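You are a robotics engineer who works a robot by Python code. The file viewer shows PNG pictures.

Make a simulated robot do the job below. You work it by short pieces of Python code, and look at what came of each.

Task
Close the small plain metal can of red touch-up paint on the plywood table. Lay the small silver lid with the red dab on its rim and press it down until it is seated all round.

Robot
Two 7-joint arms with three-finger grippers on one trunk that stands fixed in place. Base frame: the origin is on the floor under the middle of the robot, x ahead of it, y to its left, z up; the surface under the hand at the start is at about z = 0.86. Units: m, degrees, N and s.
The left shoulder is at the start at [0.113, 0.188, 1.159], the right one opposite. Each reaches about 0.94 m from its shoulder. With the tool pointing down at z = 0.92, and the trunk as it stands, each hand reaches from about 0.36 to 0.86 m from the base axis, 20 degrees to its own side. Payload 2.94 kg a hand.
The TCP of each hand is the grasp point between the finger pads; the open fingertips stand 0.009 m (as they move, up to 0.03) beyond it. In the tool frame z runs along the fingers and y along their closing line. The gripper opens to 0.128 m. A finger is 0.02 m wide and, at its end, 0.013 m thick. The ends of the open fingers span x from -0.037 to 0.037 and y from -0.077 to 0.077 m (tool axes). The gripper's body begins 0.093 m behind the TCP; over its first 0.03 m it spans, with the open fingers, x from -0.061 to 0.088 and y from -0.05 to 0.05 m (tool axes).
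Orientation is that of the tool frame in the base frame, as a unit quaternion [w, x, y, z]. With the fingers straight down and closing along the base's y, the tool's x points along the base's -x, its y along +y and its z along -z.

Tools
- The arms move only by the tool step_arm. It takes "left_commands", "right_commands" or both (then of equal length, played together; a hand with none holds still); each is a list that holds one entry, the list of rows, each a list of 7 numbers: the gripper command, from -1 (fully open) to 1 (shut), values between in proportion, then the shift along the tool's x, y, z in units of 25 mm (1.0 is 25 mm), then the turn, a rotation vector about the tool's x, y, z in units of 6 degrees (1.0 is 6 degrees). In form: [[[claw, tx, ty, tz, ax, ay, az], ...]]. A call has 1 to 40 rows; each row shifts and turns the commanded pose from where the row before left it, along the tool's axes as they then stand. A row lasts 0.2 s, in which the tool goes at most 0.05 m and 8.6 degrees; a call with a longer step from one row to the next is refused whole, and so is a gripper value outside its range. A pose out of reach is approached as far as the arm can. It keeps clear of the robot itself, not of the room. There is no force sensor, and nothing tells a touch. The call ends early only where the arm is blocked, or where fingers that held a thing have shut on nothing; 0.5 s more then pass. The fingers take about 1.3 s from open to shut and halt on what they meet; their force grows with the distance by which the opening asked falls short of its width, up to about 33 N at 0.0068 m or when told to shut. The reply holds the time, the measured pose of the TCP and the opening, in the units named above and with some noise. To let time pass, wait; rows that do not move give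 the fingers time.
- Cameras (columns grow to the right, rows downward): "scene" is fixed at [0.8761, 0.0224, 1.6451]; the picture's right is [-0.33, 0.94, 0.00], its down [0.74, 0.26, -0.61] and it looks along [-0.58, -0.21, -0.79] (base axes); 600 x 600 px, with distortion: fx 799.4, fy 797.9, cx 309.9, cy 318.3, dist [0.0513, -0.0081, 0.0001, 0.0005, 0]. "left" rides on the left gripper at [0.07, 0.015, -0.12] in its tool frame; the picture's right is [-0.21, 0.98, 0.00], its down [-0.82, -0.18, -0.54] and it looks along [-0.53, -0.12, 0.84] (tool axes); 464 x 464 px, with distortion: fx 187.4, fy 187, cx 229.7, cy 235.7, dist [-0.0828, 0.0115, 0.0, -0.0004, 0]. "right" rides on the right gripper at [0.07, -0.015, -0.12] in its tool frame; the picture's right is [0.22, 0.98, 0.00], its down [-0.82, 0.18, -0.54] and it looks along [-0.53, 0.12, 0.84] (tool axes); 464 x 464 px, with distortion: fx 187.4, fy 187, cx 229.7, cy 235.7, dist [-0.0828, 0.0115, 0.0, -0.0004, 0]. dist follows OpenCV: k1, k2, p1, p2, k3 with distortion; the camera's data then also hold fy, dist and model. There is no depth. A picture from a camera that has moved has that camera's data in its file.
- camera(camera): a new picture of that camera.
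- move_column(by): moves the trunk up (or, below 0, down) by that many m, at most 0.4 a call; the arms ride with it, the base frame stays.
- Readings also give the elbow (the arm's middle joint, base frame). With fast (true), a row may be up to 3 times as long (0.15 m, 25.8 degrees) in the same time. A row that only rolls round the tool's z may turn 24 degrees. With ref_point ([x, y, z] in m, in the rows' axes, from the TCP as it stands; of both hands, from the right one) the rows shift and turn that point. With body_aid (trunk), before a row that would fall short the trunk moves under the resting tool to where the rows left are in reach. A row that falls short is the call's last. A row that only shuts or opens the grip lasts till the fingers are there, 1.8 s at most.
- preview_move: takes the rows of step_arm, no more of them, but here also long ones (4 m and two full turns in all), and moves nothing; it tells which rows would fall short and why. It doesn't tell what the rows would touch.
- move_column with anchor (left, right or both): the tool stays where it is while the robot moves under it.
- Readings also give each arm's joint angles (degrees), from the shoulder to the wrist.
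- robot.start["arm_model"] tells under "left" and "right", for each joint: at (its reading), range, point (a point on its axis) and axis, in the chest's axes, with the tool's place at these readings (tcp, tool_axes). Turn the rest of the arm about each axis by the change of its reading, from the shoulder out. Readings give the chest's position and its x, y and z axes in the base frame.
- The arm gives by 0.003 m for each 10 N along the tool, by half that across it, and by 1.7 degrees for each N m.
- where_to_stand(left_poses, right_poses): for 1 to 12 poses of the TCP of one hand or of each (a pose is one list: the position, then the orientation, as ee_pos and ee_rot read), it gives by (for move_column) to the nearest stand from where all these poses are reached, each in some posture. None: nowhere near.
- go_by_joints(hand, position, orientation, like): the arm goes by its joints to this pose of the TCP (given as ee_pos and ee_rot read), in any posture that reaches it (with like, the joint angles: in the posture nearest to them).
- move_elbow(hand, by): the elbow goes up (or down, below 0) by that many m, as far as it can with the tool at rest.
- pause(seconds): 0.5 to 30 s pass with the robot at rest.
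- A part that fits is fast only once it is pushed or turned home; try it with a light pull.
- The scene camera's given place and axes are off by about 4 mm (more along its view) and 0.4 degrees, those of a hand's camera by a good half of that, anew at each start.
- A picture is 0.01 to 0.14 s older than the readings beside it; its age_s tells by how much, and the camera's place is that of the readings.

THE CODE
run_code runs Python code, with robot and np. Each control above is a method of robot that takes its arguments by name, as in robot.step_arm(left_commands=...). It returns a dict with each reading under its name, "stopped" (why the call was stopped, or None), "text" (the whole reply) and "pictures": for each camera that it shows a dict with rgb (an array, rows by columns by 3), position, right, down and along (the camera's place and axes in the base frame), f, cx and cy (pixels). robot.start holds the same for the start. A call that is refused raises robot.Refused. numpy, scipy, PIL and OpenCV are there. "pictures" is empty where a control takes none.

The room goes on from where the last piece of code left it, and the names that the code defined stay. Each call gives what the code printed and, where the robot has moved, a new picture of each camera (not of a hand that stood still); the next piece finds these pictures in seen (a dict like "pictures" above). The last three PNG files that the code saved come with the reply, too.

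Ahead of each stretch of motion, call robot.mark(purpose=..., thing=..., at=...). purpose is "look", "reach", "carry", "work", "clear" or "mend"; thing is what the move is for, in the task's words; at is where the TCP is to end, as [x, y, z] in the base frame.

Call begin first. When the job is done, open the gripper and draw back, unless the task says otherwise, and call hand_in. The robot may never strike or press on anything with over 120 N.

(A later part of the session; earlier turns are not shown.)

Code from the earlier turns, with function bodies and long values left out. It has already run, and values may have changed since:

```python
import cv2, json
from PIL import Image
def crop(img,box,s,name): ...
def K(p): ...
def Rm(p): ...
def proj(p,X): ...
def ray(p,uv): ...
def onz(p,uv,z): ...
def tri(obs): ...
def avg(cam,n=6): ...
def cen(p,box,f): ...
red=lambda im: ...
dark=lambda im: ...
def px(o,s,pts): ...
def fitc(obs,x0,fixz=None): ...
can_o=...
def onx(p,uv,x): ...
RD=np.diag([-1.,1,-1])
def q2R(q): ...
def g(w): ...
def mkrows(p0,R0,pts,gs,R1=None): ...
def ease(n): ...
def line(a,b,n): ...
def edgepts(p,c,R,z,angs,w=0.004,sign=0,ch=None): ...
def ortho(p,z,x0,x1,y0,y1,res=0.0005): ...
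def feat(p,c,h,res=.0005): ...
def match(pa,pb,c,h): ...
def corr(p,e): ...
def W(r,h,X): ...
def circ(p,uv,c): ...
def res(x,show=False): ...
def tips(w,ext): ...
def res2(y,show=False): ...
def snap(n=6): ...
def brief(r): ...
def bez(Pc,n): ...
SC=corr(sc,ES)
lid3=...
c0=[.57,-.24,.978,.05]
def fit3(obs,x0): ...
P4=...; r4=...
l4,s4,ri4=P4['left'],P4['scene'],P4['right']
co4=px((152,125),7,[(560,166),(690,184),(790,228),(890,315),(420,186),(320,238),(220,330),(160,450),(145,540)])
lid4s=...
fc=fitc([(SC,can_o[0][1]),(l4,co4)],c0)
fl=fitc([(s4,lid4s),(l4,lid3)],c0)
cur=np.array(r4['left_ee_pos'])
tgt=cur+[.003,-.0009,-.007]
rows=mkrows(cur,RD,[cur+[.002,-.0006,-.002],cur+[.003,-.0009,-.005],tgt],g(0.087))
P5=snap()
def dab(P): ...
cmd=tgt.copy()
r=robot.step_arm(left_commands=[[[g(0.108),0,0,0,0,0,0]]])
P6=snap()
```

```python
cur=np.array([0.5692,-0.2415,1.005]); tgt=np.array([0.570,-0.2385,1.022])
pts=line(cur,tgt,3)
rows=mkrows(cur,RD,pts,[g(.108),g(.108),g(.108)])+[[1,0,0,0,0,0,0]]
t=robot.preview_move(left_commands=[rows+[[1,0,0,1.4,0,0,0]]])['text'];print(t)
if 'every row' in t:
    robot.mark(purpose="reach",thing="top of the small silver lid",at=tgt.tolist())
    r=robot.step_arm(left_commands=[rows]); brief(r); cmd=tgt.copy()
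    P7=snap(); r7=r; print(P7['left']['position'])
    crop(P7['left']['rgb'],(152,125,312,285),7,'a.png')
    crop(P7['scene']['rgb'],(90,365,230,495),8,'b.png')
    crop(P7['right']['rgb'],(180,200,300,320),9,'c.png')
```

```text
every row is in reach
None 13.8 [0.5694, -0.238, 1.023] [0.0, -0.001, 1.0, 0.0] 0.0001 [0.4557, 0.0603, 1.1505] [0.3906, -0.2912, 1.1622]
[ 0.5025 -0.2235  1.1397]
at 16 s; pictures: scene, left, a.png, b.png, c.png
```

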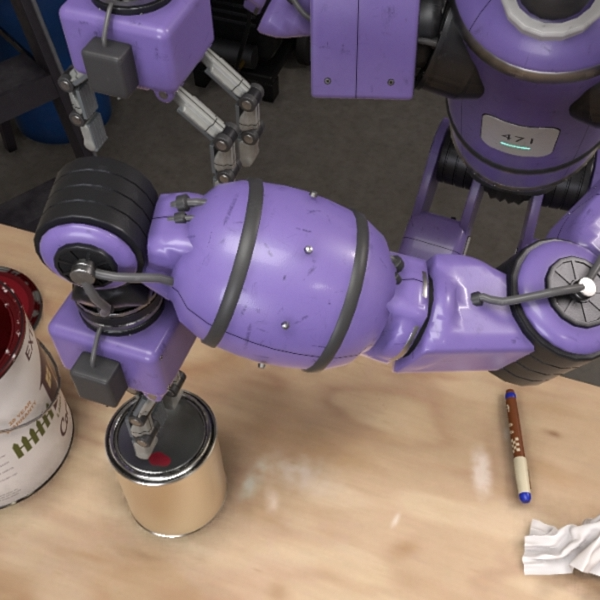

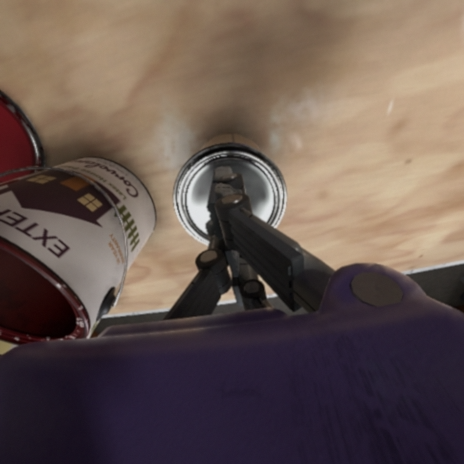

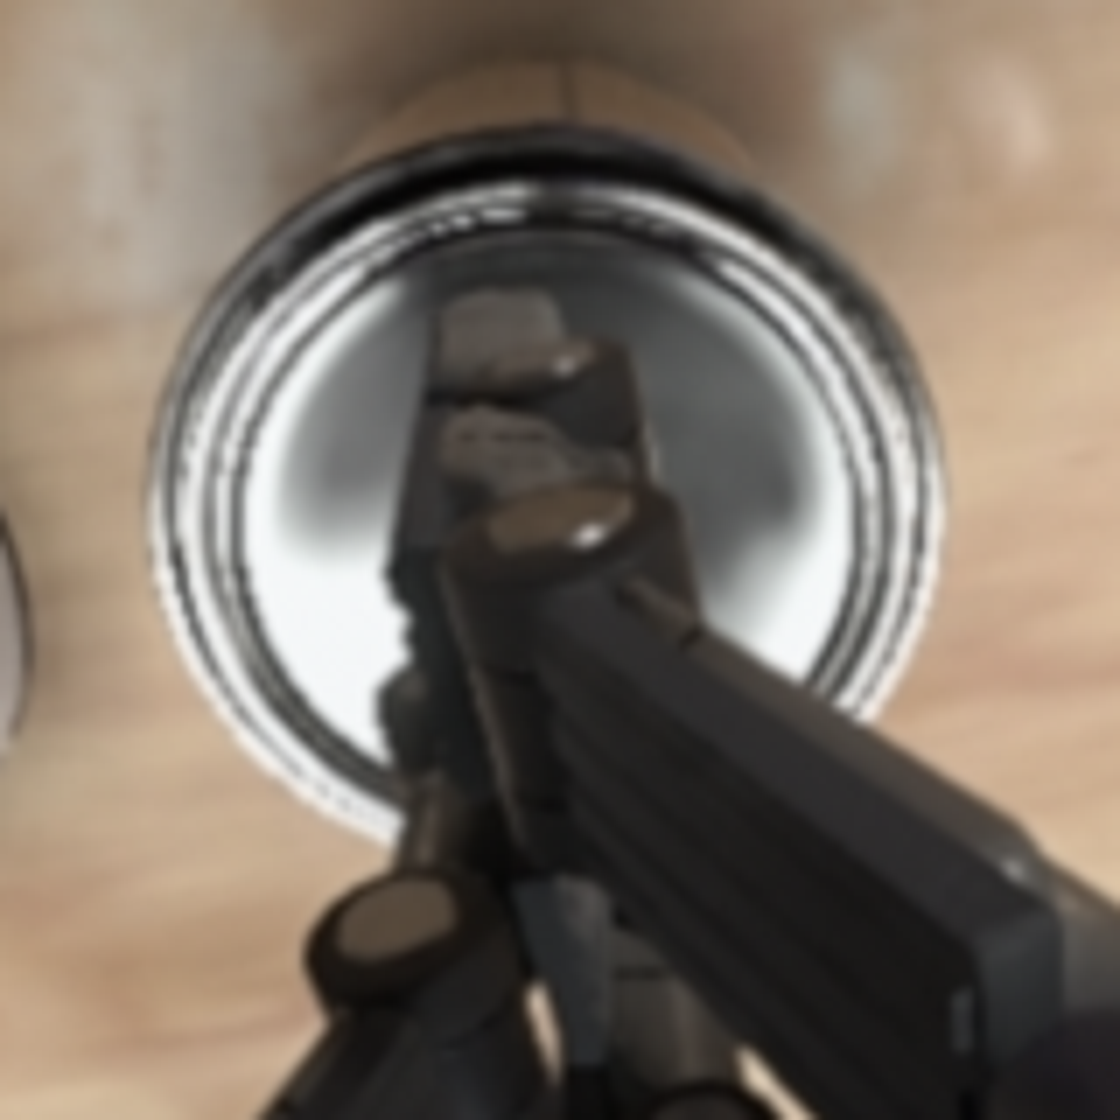

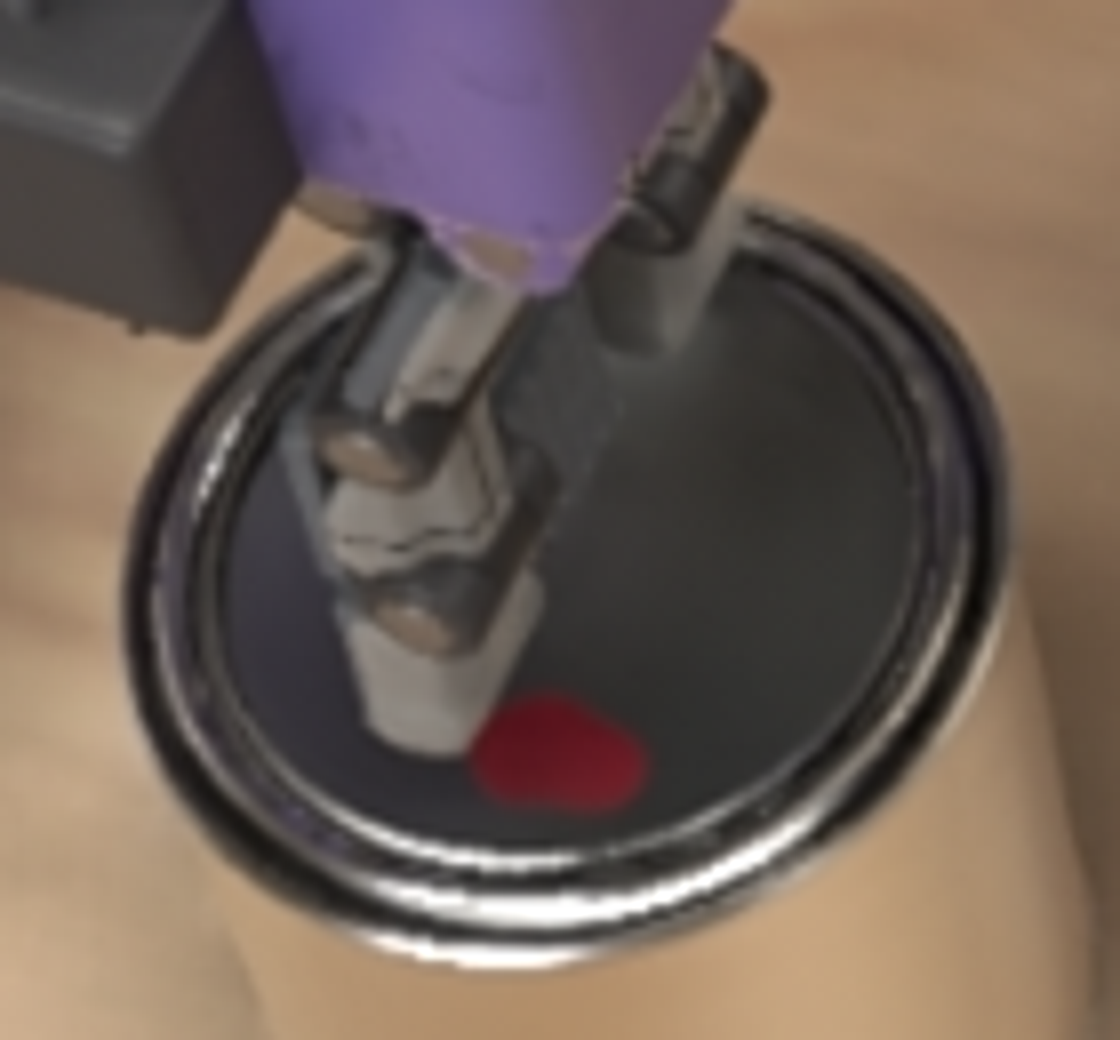

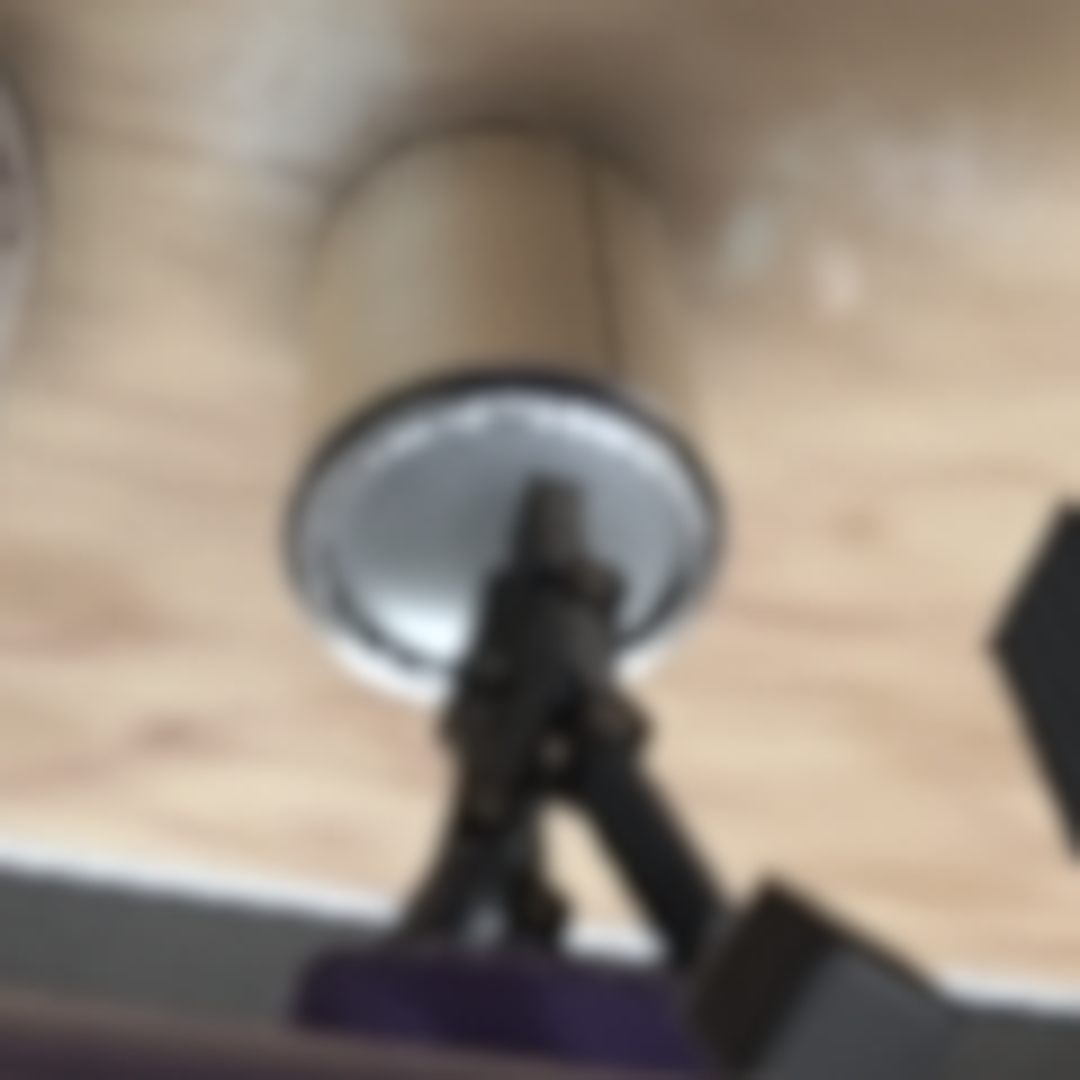

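```python
tgt=np.array([0.571,-0.2385,0.990])
pts=[[0.5705,-0.2385,1.017]]+[[0.571,-0.2385,z] for z in (1.011,1.007,1.003,0.999,0.995,0.992,0.990,0.990)]
robot.mark(purpose="work",thing="press the small silver lid down on the can",at=[0.571,-0.2385,1.003])
r=robot.step_arm(left_commands=[mkrows(cmd,RD,pts,1)]); print(r['text']); cmd=tgt.copy()
P8=snap(3); r8=r; print(P8['left']['position'])
crop(P8['left']['rgb'],(152,125,312,285),7,'a.png')
crop(P8['scene']['rgb'],(90,365,230,495),8,'b.png')
crop(P8['right']['rgb'],(180,200,300,320),9,'c.png')
```

```text
t: 18.4
left_ee_pos: [0.5693, -0.2361, 0.9972]
left_ee_rot: [0.0, -0.001, 1.0, 0.0]
left_opening: 0.0001
left_joint angles: [122.4, 12.1, -58.1, 63.1, 80.4, -104.6, 75.7]
left_elbow: [0.4582, 0.0693, 1.1536]
right_ee_pos: [0.3907, -0.2898, 1.1622]
right_ee_rot: [0.0, 0.0, 1.0, -0.001]
right_opening: 0.1279
right_joint angles: [50.4, 118.6, 14.7, 119.9, -50.6, 102.6, -132.4]
right_elbow: [0.1597, -0.5185, 1.308]
left joints allow a turn about the tool's z of: [40.0, -100.0]
trunk travel left (down, up): [-0.355, 0.193]
chest position: [0.0639, -0.0003, 1.1476]
chest axes: [[0.8509, -0.0004, -0.5254], [0.0, 1.0, -0.0008], [0.5254, 0.0007, 0.8509]]
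[ 0.505  -0.2205  1.1144]
at 18 s; pictures: scene, left, a.png, b.png, c.png
```

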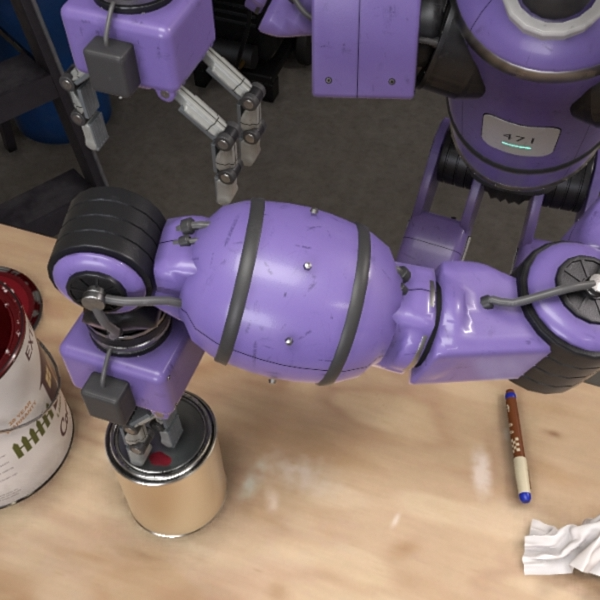

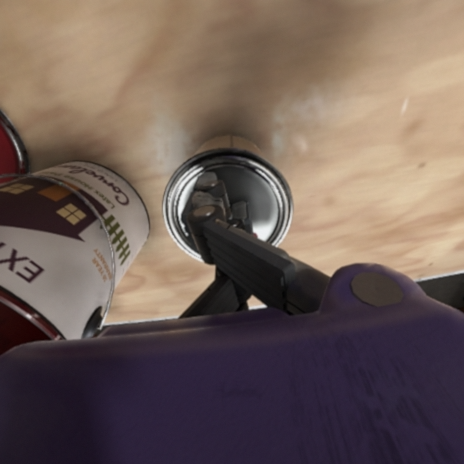

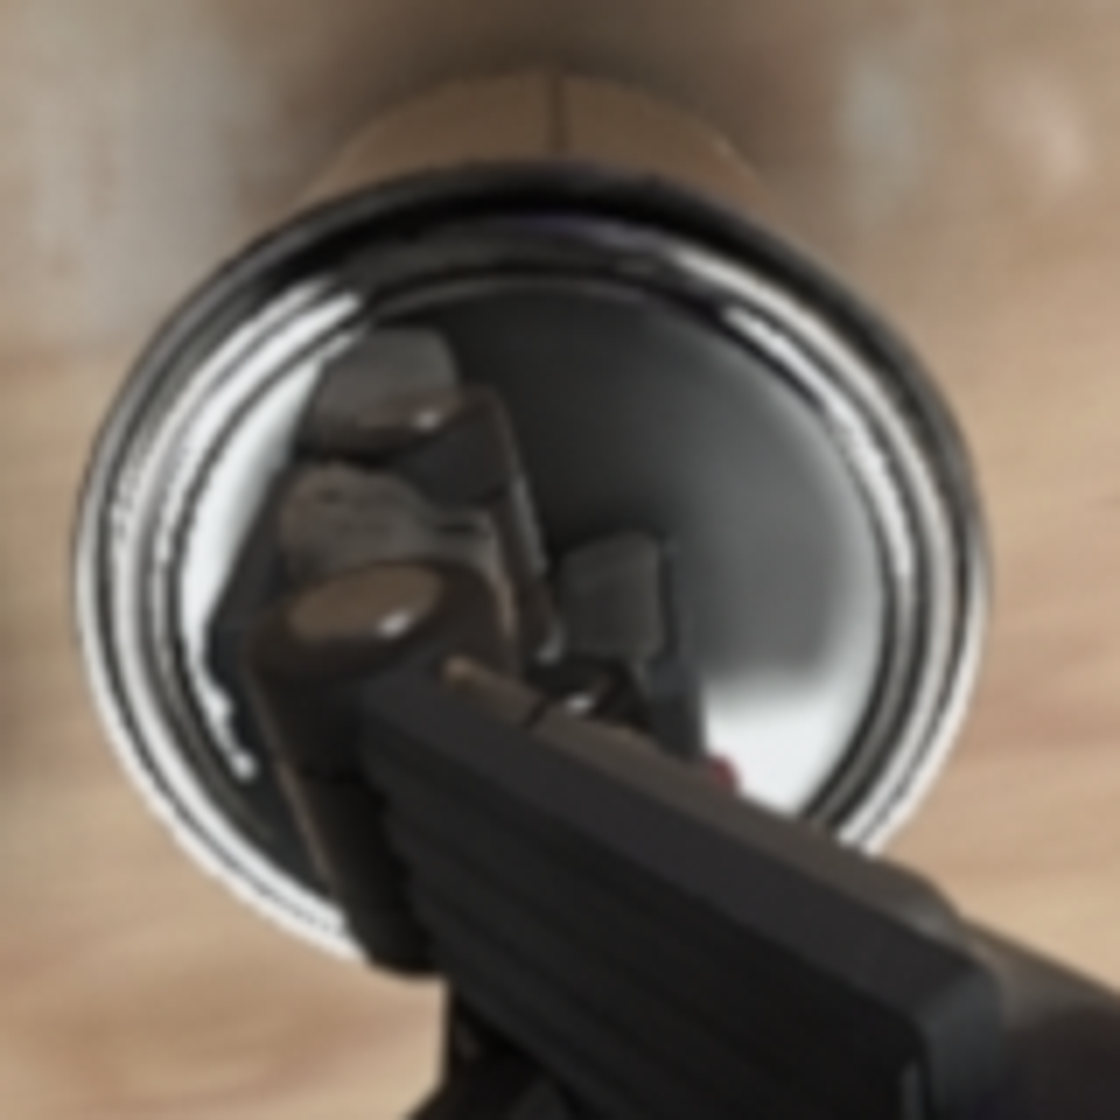

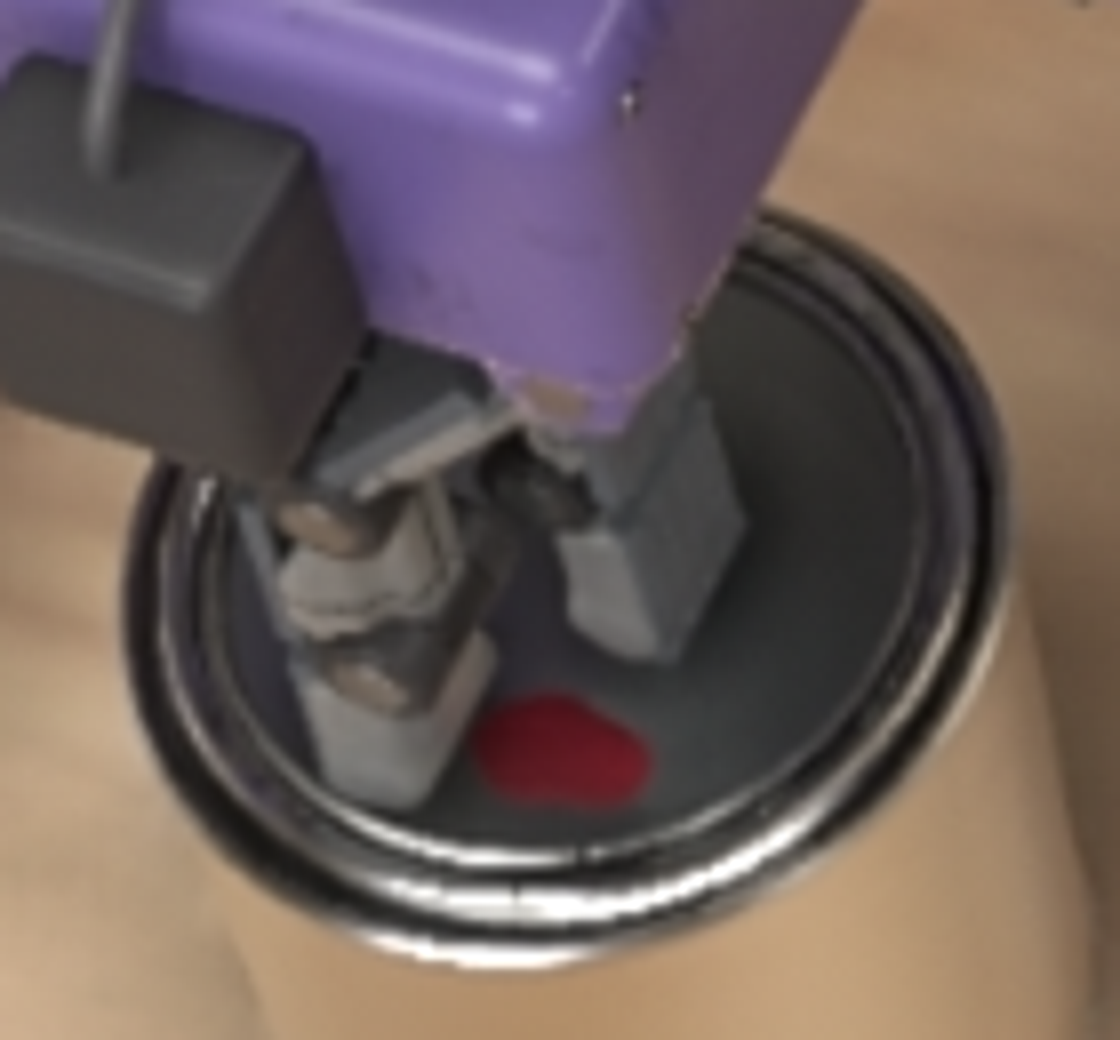

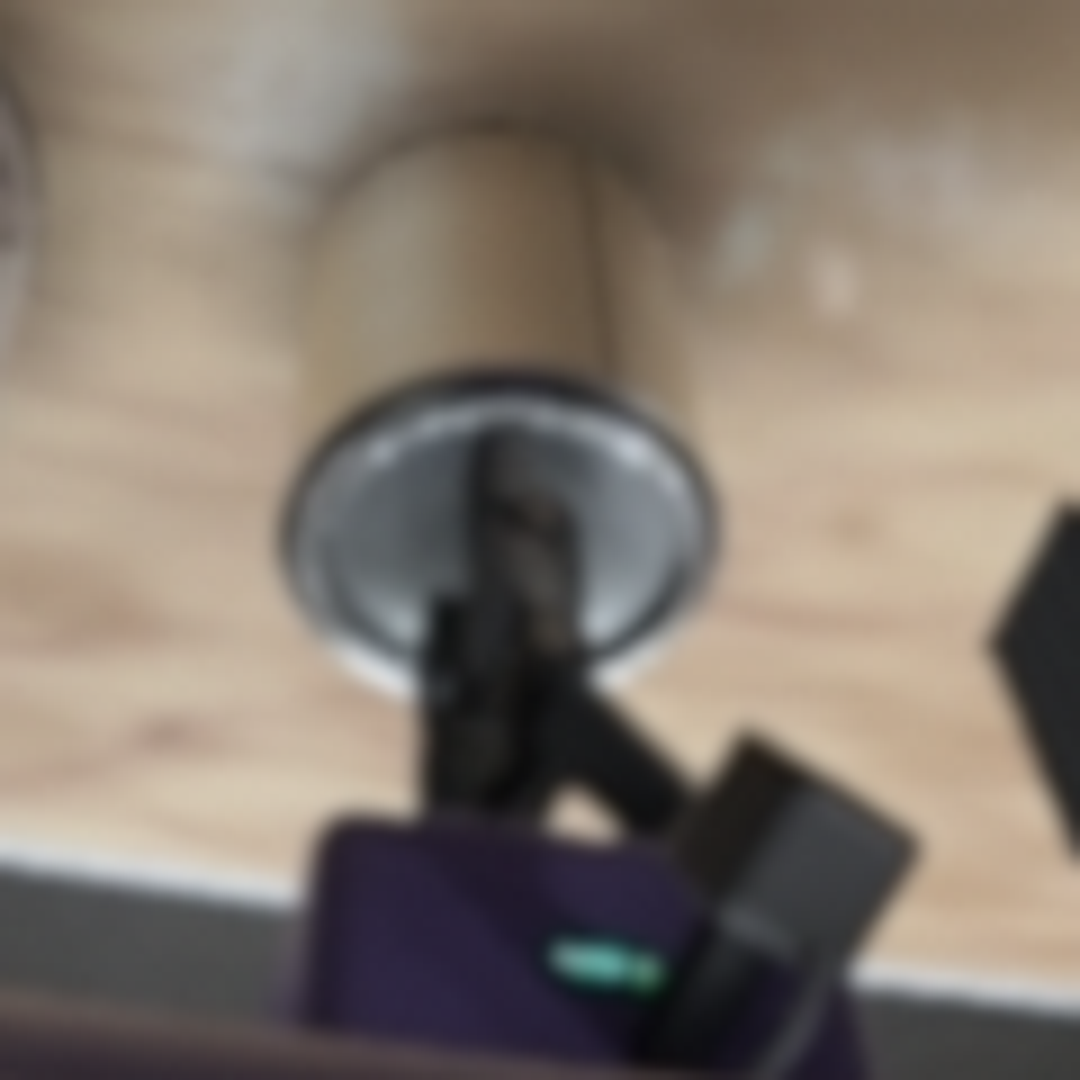

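```python
s8,l8=P8['scene'],P8['left']
print(tri([(s8,px((90,365),8,(746,522))),(l8,px((152,125),7,(670,534)))]))
for P_ in (P6,P7,P8): print(cen(P_['scene'],(135,438,180,472),red))
# closed tips in tool frame
print(onx(P7['left'],px((152,125),7,[(428,308)]),0.5694-.037), onx(l8,px((152,125),7,[(315,360)]),0.571-.037))
print(onx(P7['scene'],px((90,365),8,[(490,252),(352,452),(412,627)]),.5694+.04))
print(onx(s8,px((90,365),8,[(553,402),(317,527),(367,683)]),.571+.04))
print(onx(P6['scene'],px((90,365),8,[(495,337),(872,660),(903,820)]),.569+.04))
print(onx(P5['scene'],px((90,365),8,[(495,337),(797,657),(830,815)]),.569+.04))
# lid dish radius
l6=P6['left']
print(fitc([(l6,px((152,125),7,[(570,262),(760,325),(880,460),(908,580),(860,740),(720,850),(570,878),(400,835),(280,720),(243,580),(280,440),(400,315)]))],c0,.981))
```

```text
(array([ 0.5604, -0.2197,  0.9826]), [array([0.1, 0. ]), array([-0.1,  0.1])])
[158.7873 459.0299]
[159.1097 458.9831]
[159.8634 458.8282]
[[ 0.5324 -0.2439  0.9908]] [[ 0.534  -0.2508  0.984 ]]
[[ 0.6094 -0.2039  1.1244]
 [ 0.6094 -0.2285  1.0733]
 [ 0.6094 -0.2286  1.0365]]
[[ 0.611  -0.2004  1.1012]
 [ 0.611  -0.2349  1.0569]
 [ 0.611  -0.2358  1.0225]]
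[[ 0.609  -0.2066  1.1069]
 [ 0.609  -0.172   1.0625]
 [ 0.609  -0.1728  1.0269]]
[[ 0.609  -0.2066  1.1069]
 [ 0.609  -0.181   1.0577]
 [ 0.609  -0.1818  1.0222]]
(array([ 0.5694, -0.238 , -0.1802,  0.0391]), np.float64(0.0004))
at 18 s; pictures: none, as the robot has not moved
```

```python
w=g(0.043)
up=np.array([0.5705,-0.243,1.021])
robot.mark(purpose="mend",thing="straighten the fingers over the small silver lid",at=up.tolist())
rows=mkrows(cmd,RD,[[.571,-.2385,.998],[.571,-.2385,1.009],[.571,-.240,1.018],up],[1,1,1,1])+[[w,0,0,0,0,0,0]]
r=robot.step_arm(left_commands=[rows]); brief(r); cmd=up.copy()
P9=snap(3); r9=r; print(P9['left']['position'])
crop(P9['left']['rgb'],(152,125,312,285),7,'a.png')
crop(P9['scene']['rgb'],(90,365,230,495),8,'b.png')
```

```text
None 20.0 [0.57, -0.2439, 1.0216] [0.0, -0.002, 1.0, 0.0] 0.0429 [0.4519, 0.0535, 1.1486] [0.3921, -0.2909, 1.1624]
[ 0.5055 -0.229   1.1393]
at 20 s; pictures: scene, left, a.png, b.png
```

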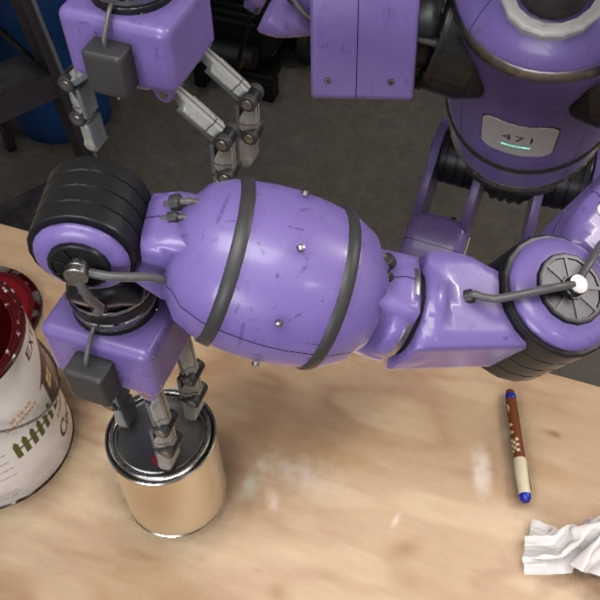

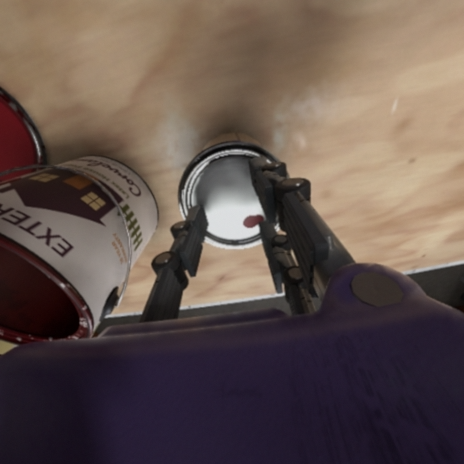

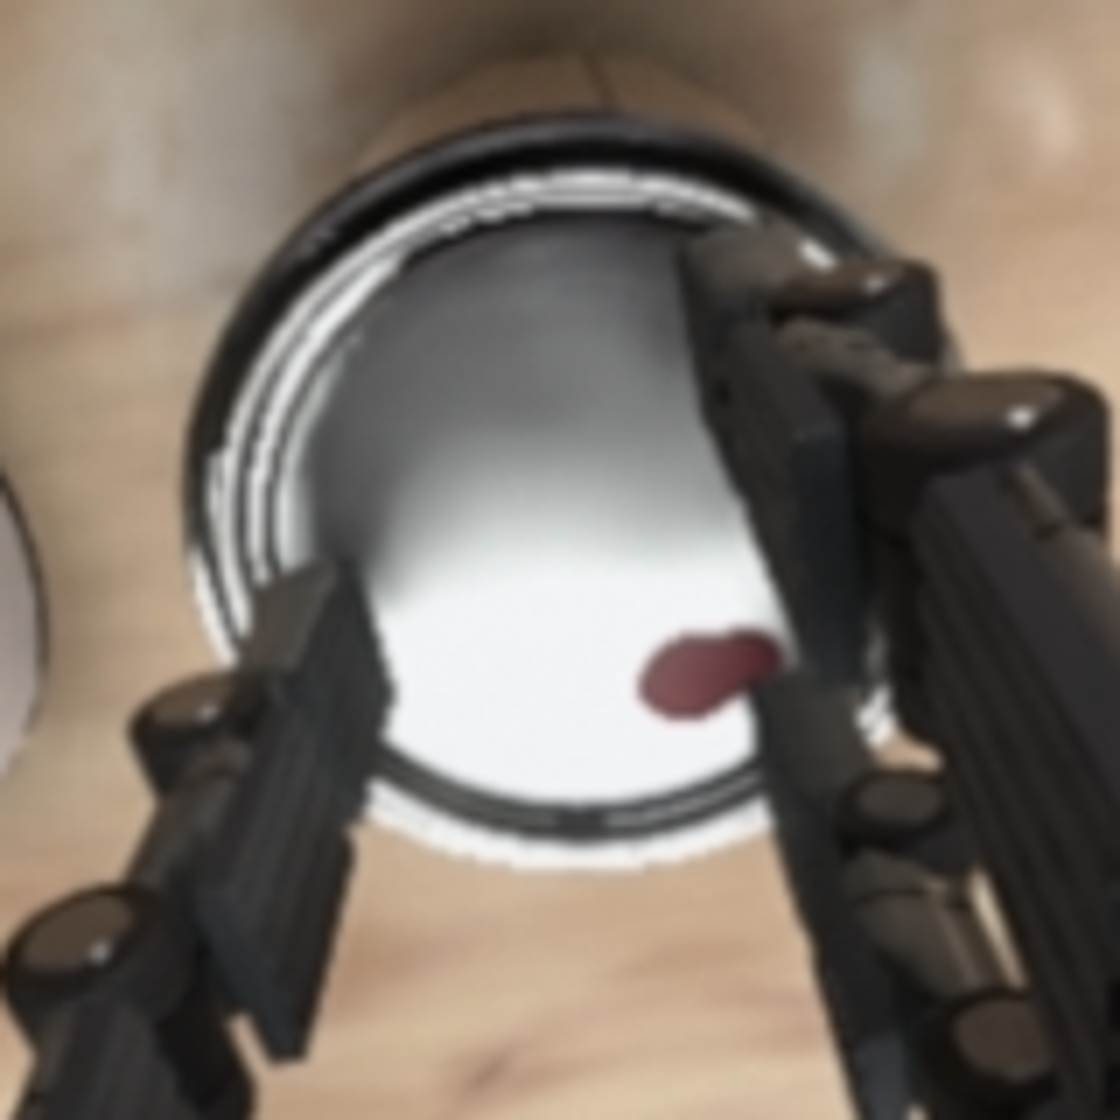

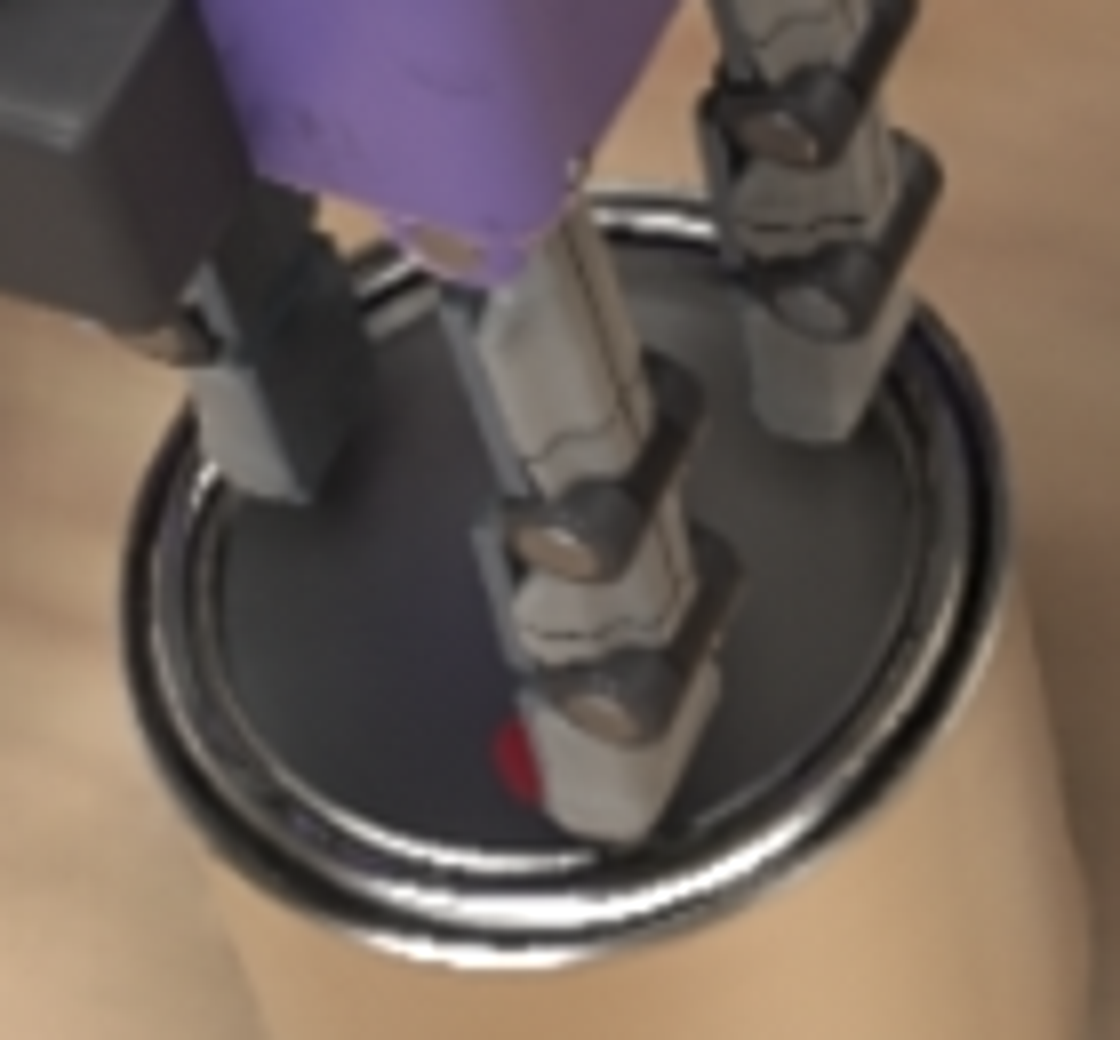

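```python
tgt=np.array([0.570,-0.243,0.995])
pts=[[0.570,-0.243,z] for z in (1.016,1.012,1.008,1.004,1.000,0.997,0.995,0.995)]
robot.mark(purpose="work",thing="press the small silver lid down on the can",at=[0.570,-0.243,1.009])
r=robot.step_arm(left_commands=[mkrows(cmd,RD,pts,w)]); print(r['text']); cmd=tgt.copy()
P10=snap(4); r10=r; print(P10['left']['position'])
crop(P10['left']['rgb'],(152,125,312,285),7,'a.png')
crop(P10['scene']['rgb'],(90,365,230,495),8,'b.png')
crop(P10['right']['rgb'],(180,200,300,320),9,'c.png')
```

```text
t: 21.8
left_ee_pos: [0.5687, -0.239, 1.0103]
left_ee_rot: [0.001, -0.001, 1.0, 0.011]
left_opening: 0.045
left_joint angles: [123.8, 10.3, -56.5, 60.1, 79.0, -107.2, 74.7]
left_elbow: [0.4559, 0.059, 1.1608]
right_ee_pos: [0.39, -0.2887, 1.1629]
right_ee_rot: [0.001, -0.001, 1.0, -0.001]
right_opening: 0.1279
right_joint angles: [50.4, 118.6, 14.7, 119.9, -50.6, 102.6, -132.5]
right_elbow: [0.1597, -0.5185, 1.308]
left joints allow a turn about the tool's z of: [30.0, -100.0]
trunk travel left (down, up): [-0.355, 0.193]
chest position: [0.0632, 0.0008, 1.1479]
chest axes: [[0.8514, -0.0008, -0.5246], [0.0, 1.0, -0.0015], [0.5246, 0.0013, 0.8514]]
[ 0.5038 -0.2284  1.1273]
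at 22 s; pictures: scene, left, a.png, b.png, c.png
```

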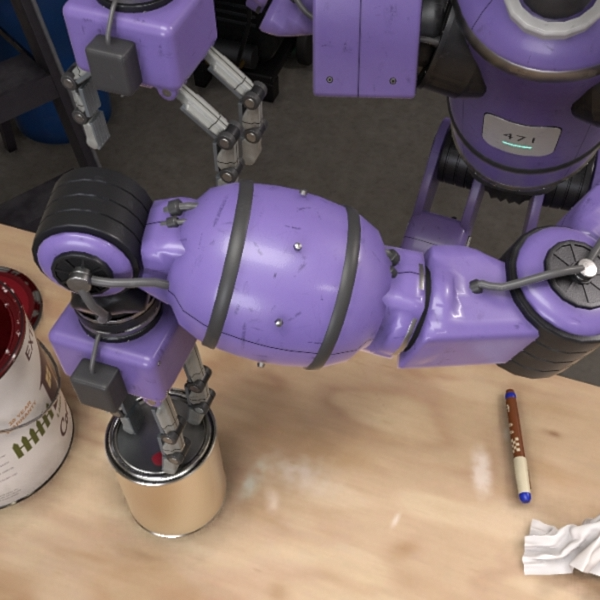

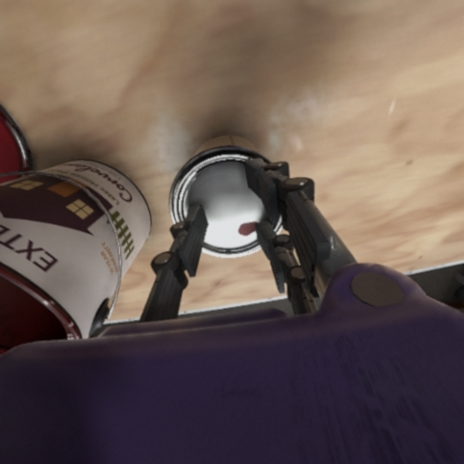

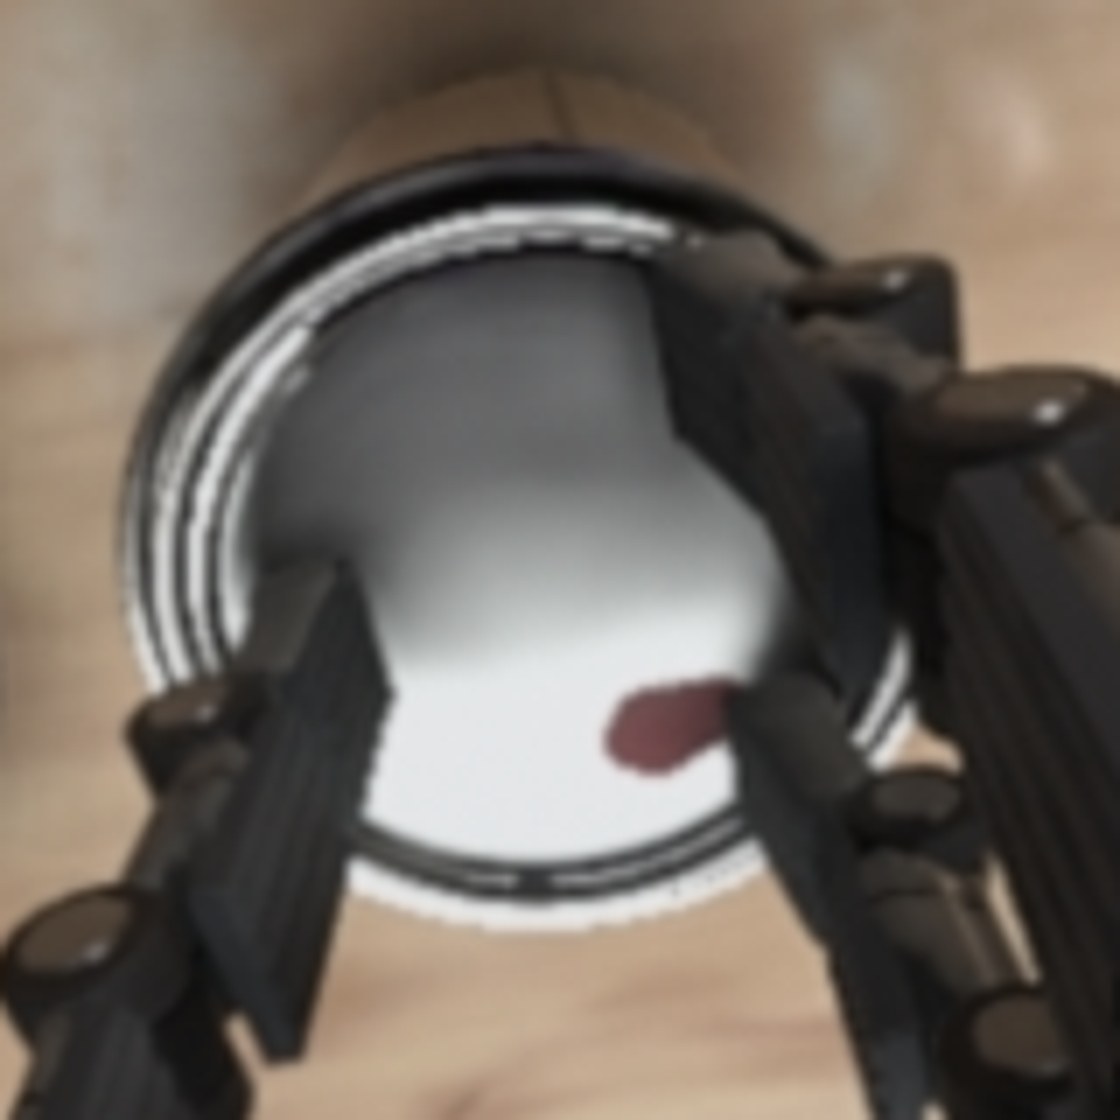

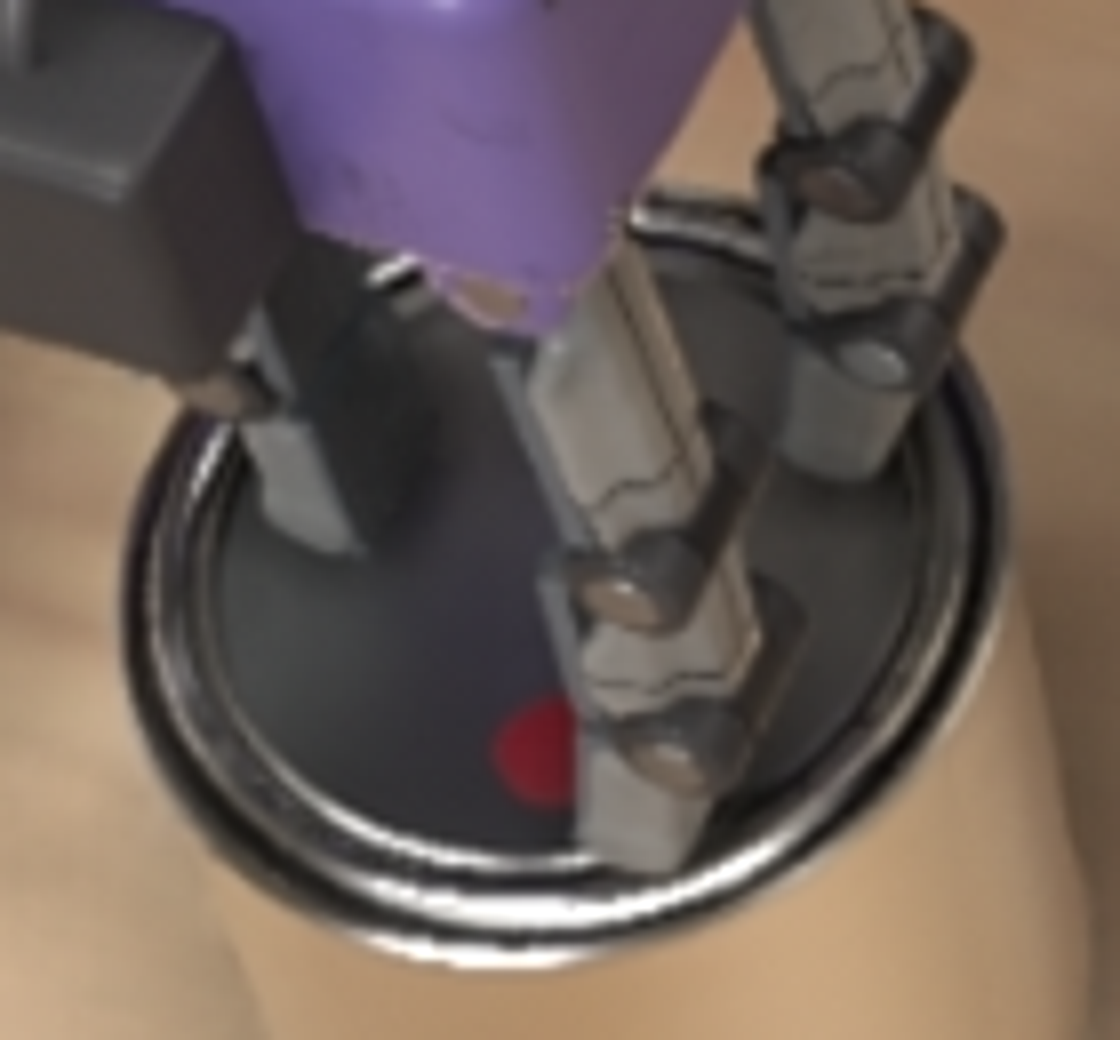

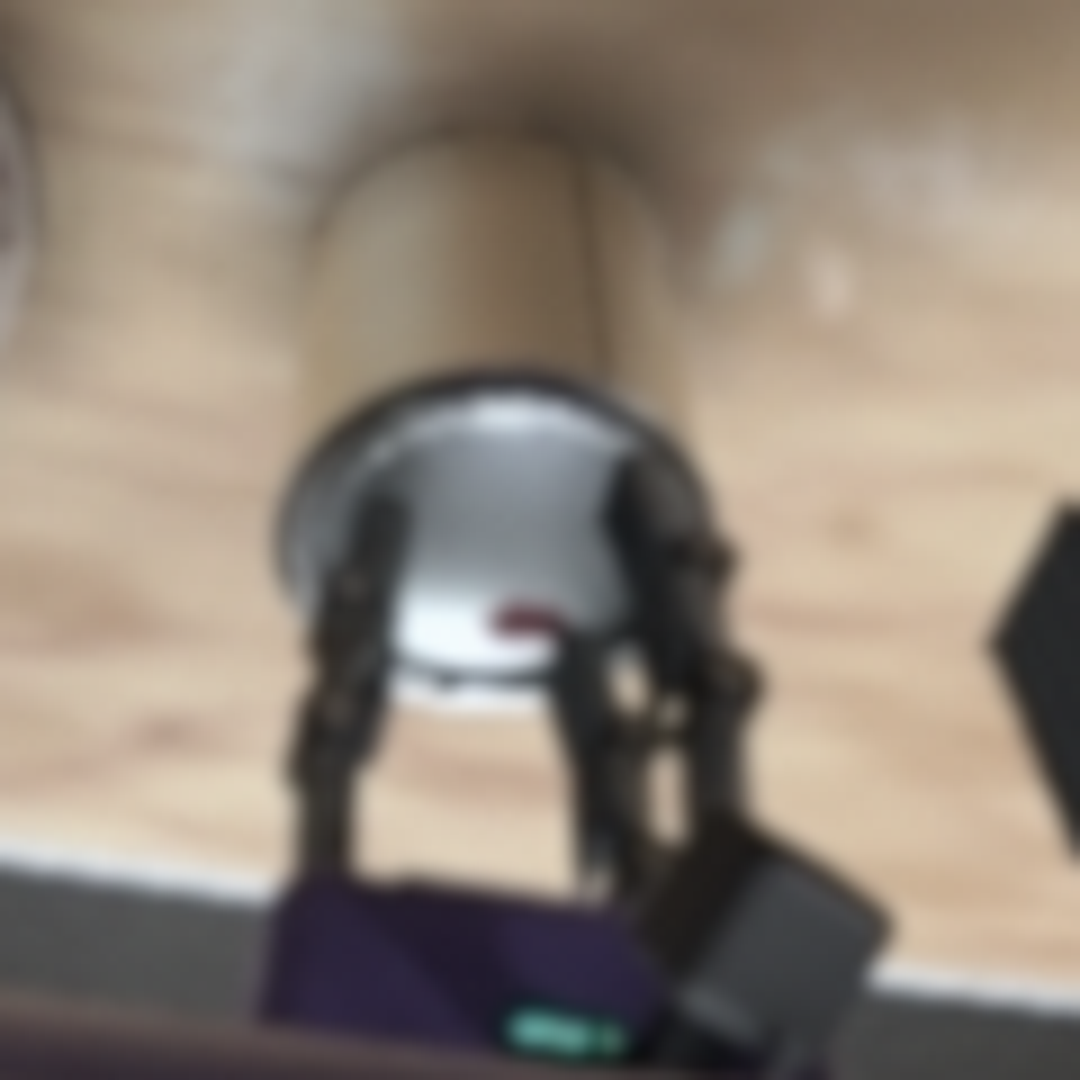

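```python
C=np.array([.570,-.2385])
def polar(p,z=.981,c=C,r0=.034,r1=.056,nr=220,na=1080):
    a=np.radians(np.linspace(-180,180,na));rs=np.linspace(r0,r1,nr);Rr,A=np.meshgrid(rs,a,indexing='ij')
    uv=proj(p,np.c_[(c[0]+Rr*np.cos(A)).ravel(),(c[1]+Rr*np.sin(A)).ravel(),np.full(A.size,z)]).astype(np.float32)
    return cv2.remap(p['rgb'],uv[:,0].reshape(A.shape),uv[:,1].reshape(A.shape),cv2.INTER_CUBIC)
def gam(im): return (255*(im/255.)**.6).astype(np.uint8)
pl=[polar(P_['scene']) for P_ in (P6,P7,P8,P9,P10)]
Image.fromarray(gam(np.vstack(pl))).save('a.png')
def rshift(A,B,lo=35,hi=145):
    out=[]
    for a in range(-180,180,15):
        j=(a+180)*3; u=np.log(A[:,j:j+45].astype(float).mean((1,2))+10);v=np.log(B[:,j:j+45].astype(float).mean((1,2))+10)
        u=np.gradient(u);v=np.gradient(v)
        cs=[np.corrcoef(u[lo:hi],v[lo+s:hi+s])[0,1] for s in range(-25,26)]
        k=int(np.argmax(cs))
        if cs[k]>.85: out.append((a+7,(k-25)/10))
    return out
for i in (0,2,3,4): print(i,rshift(pl[1],pl[i]))
print(rshift(pl[3],pl[4]))
```

```text
0 [(-113, 0.0), (-98, -0.1), (-68, -0.1), (-53, 0.0), (-38, 0.0), (-23, 0.1), (-8, 0.0), (7, 0.0), (22, 0.0), (37, 0.0), (52, 0.0), (142, -0.1), (157, -0.1), (172, -0.2)]
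2 [(-83, -0.2), (-68, -0.4), (-53, -0.4), (-38, -0.4), (-23, -0.3), (-8, -0.4), (7, -0.4), (22, -0.4), (37, -0.2), (52, 0.0), (67, 0.0), (82, 0.1), (97, 0.2), (112, 0.2), (142, 0.3), (157, 0.3)]
3 [(-68, 0.4), (-53, 0.4), (-38, 0.4), (-23, 0.4), (-8, 0.3), (7, 0.2), (22, 0.1), (52, -0.1), (67, -0.4), (82, -0.3), (97, -0.3), (112, -0.4), (127, -0.2), (142, -0.4)]
4 [(-83, 0.9), (-68, 0.7), (-53, 0.4), (-38, 0.3), (-23, 0.2), (-8, 0.2), (7, 0.2), (22, 0.2), (37, 0.7), (67, 0.0), (82, 0.1), (97, 0.0), (112, -0.2), (127, -0.2)]
[(-173, -0.1), (-158, 0.3), (-128, 0.6), (-68, 0.2), (-53, -0.1), (-38, -0.2), (-23, -0.2), (-8, -0.1), (7, 0.0), (22, 0.1), (67, 0.4), (82, 0.4), (97, 0.2), (112, 0.1), (127, -0.1)]
at 22 s; pictures: a.png
```

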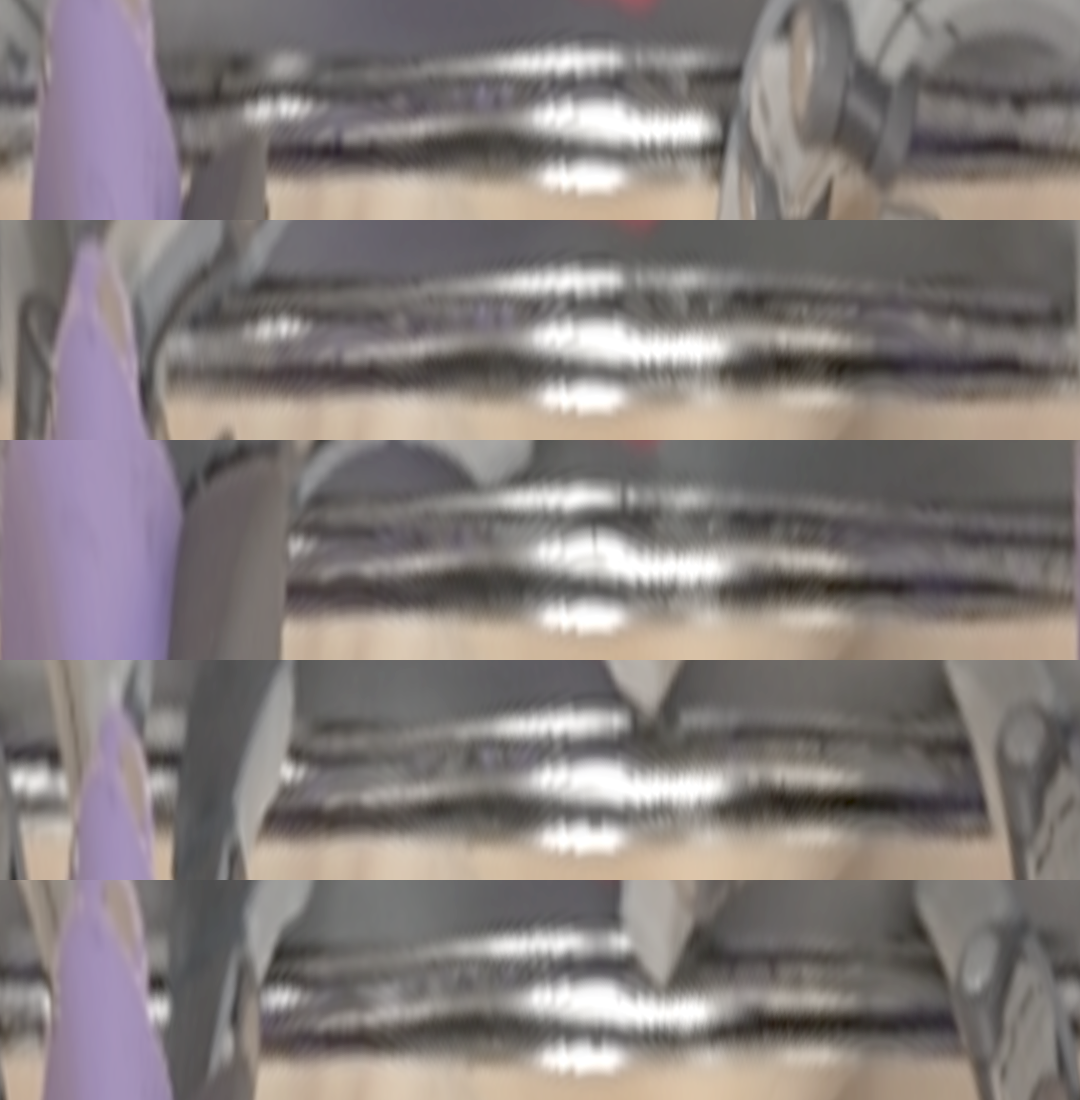

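```python
print(tri([(P9['scene'],px((90,365),8,(305,502))),(P9['left'],px((152,125),7,(392,695)))]))
print(tri([(P10['scene'],px((90,365),8,(365,553))),(P10['left'],px((152,125),7,(392,693)))]))
pll=[polar(P_['left']) for P_ in (P6,P7,P8,P9,P10)]
Image.fromarray(gam(np.vstack(pll))).save('a.png')
oo=[gam(ortho(P_[c],.981,.51,.63,-.2985,-.1785,.0003)) for c in ('scene','left') for P_ in (P6,P9,P10)]
Image.fromarray(np.vstack([np.hstack(oo[:3]),np.hstack(oo[3:])])).save('b.png')
```

```text
(array([ 0.58  , -0.2652,  0.994 ]), [array([-0.2, -0. ]), array([ 0.2, -0.1])])
(array([ 0.5783, -0.261 ,  0.9816]), [array([-0.4, -0.1]), array([ 0.4, -0.2])])
at 22 s; pictures: a.png, b.png
```

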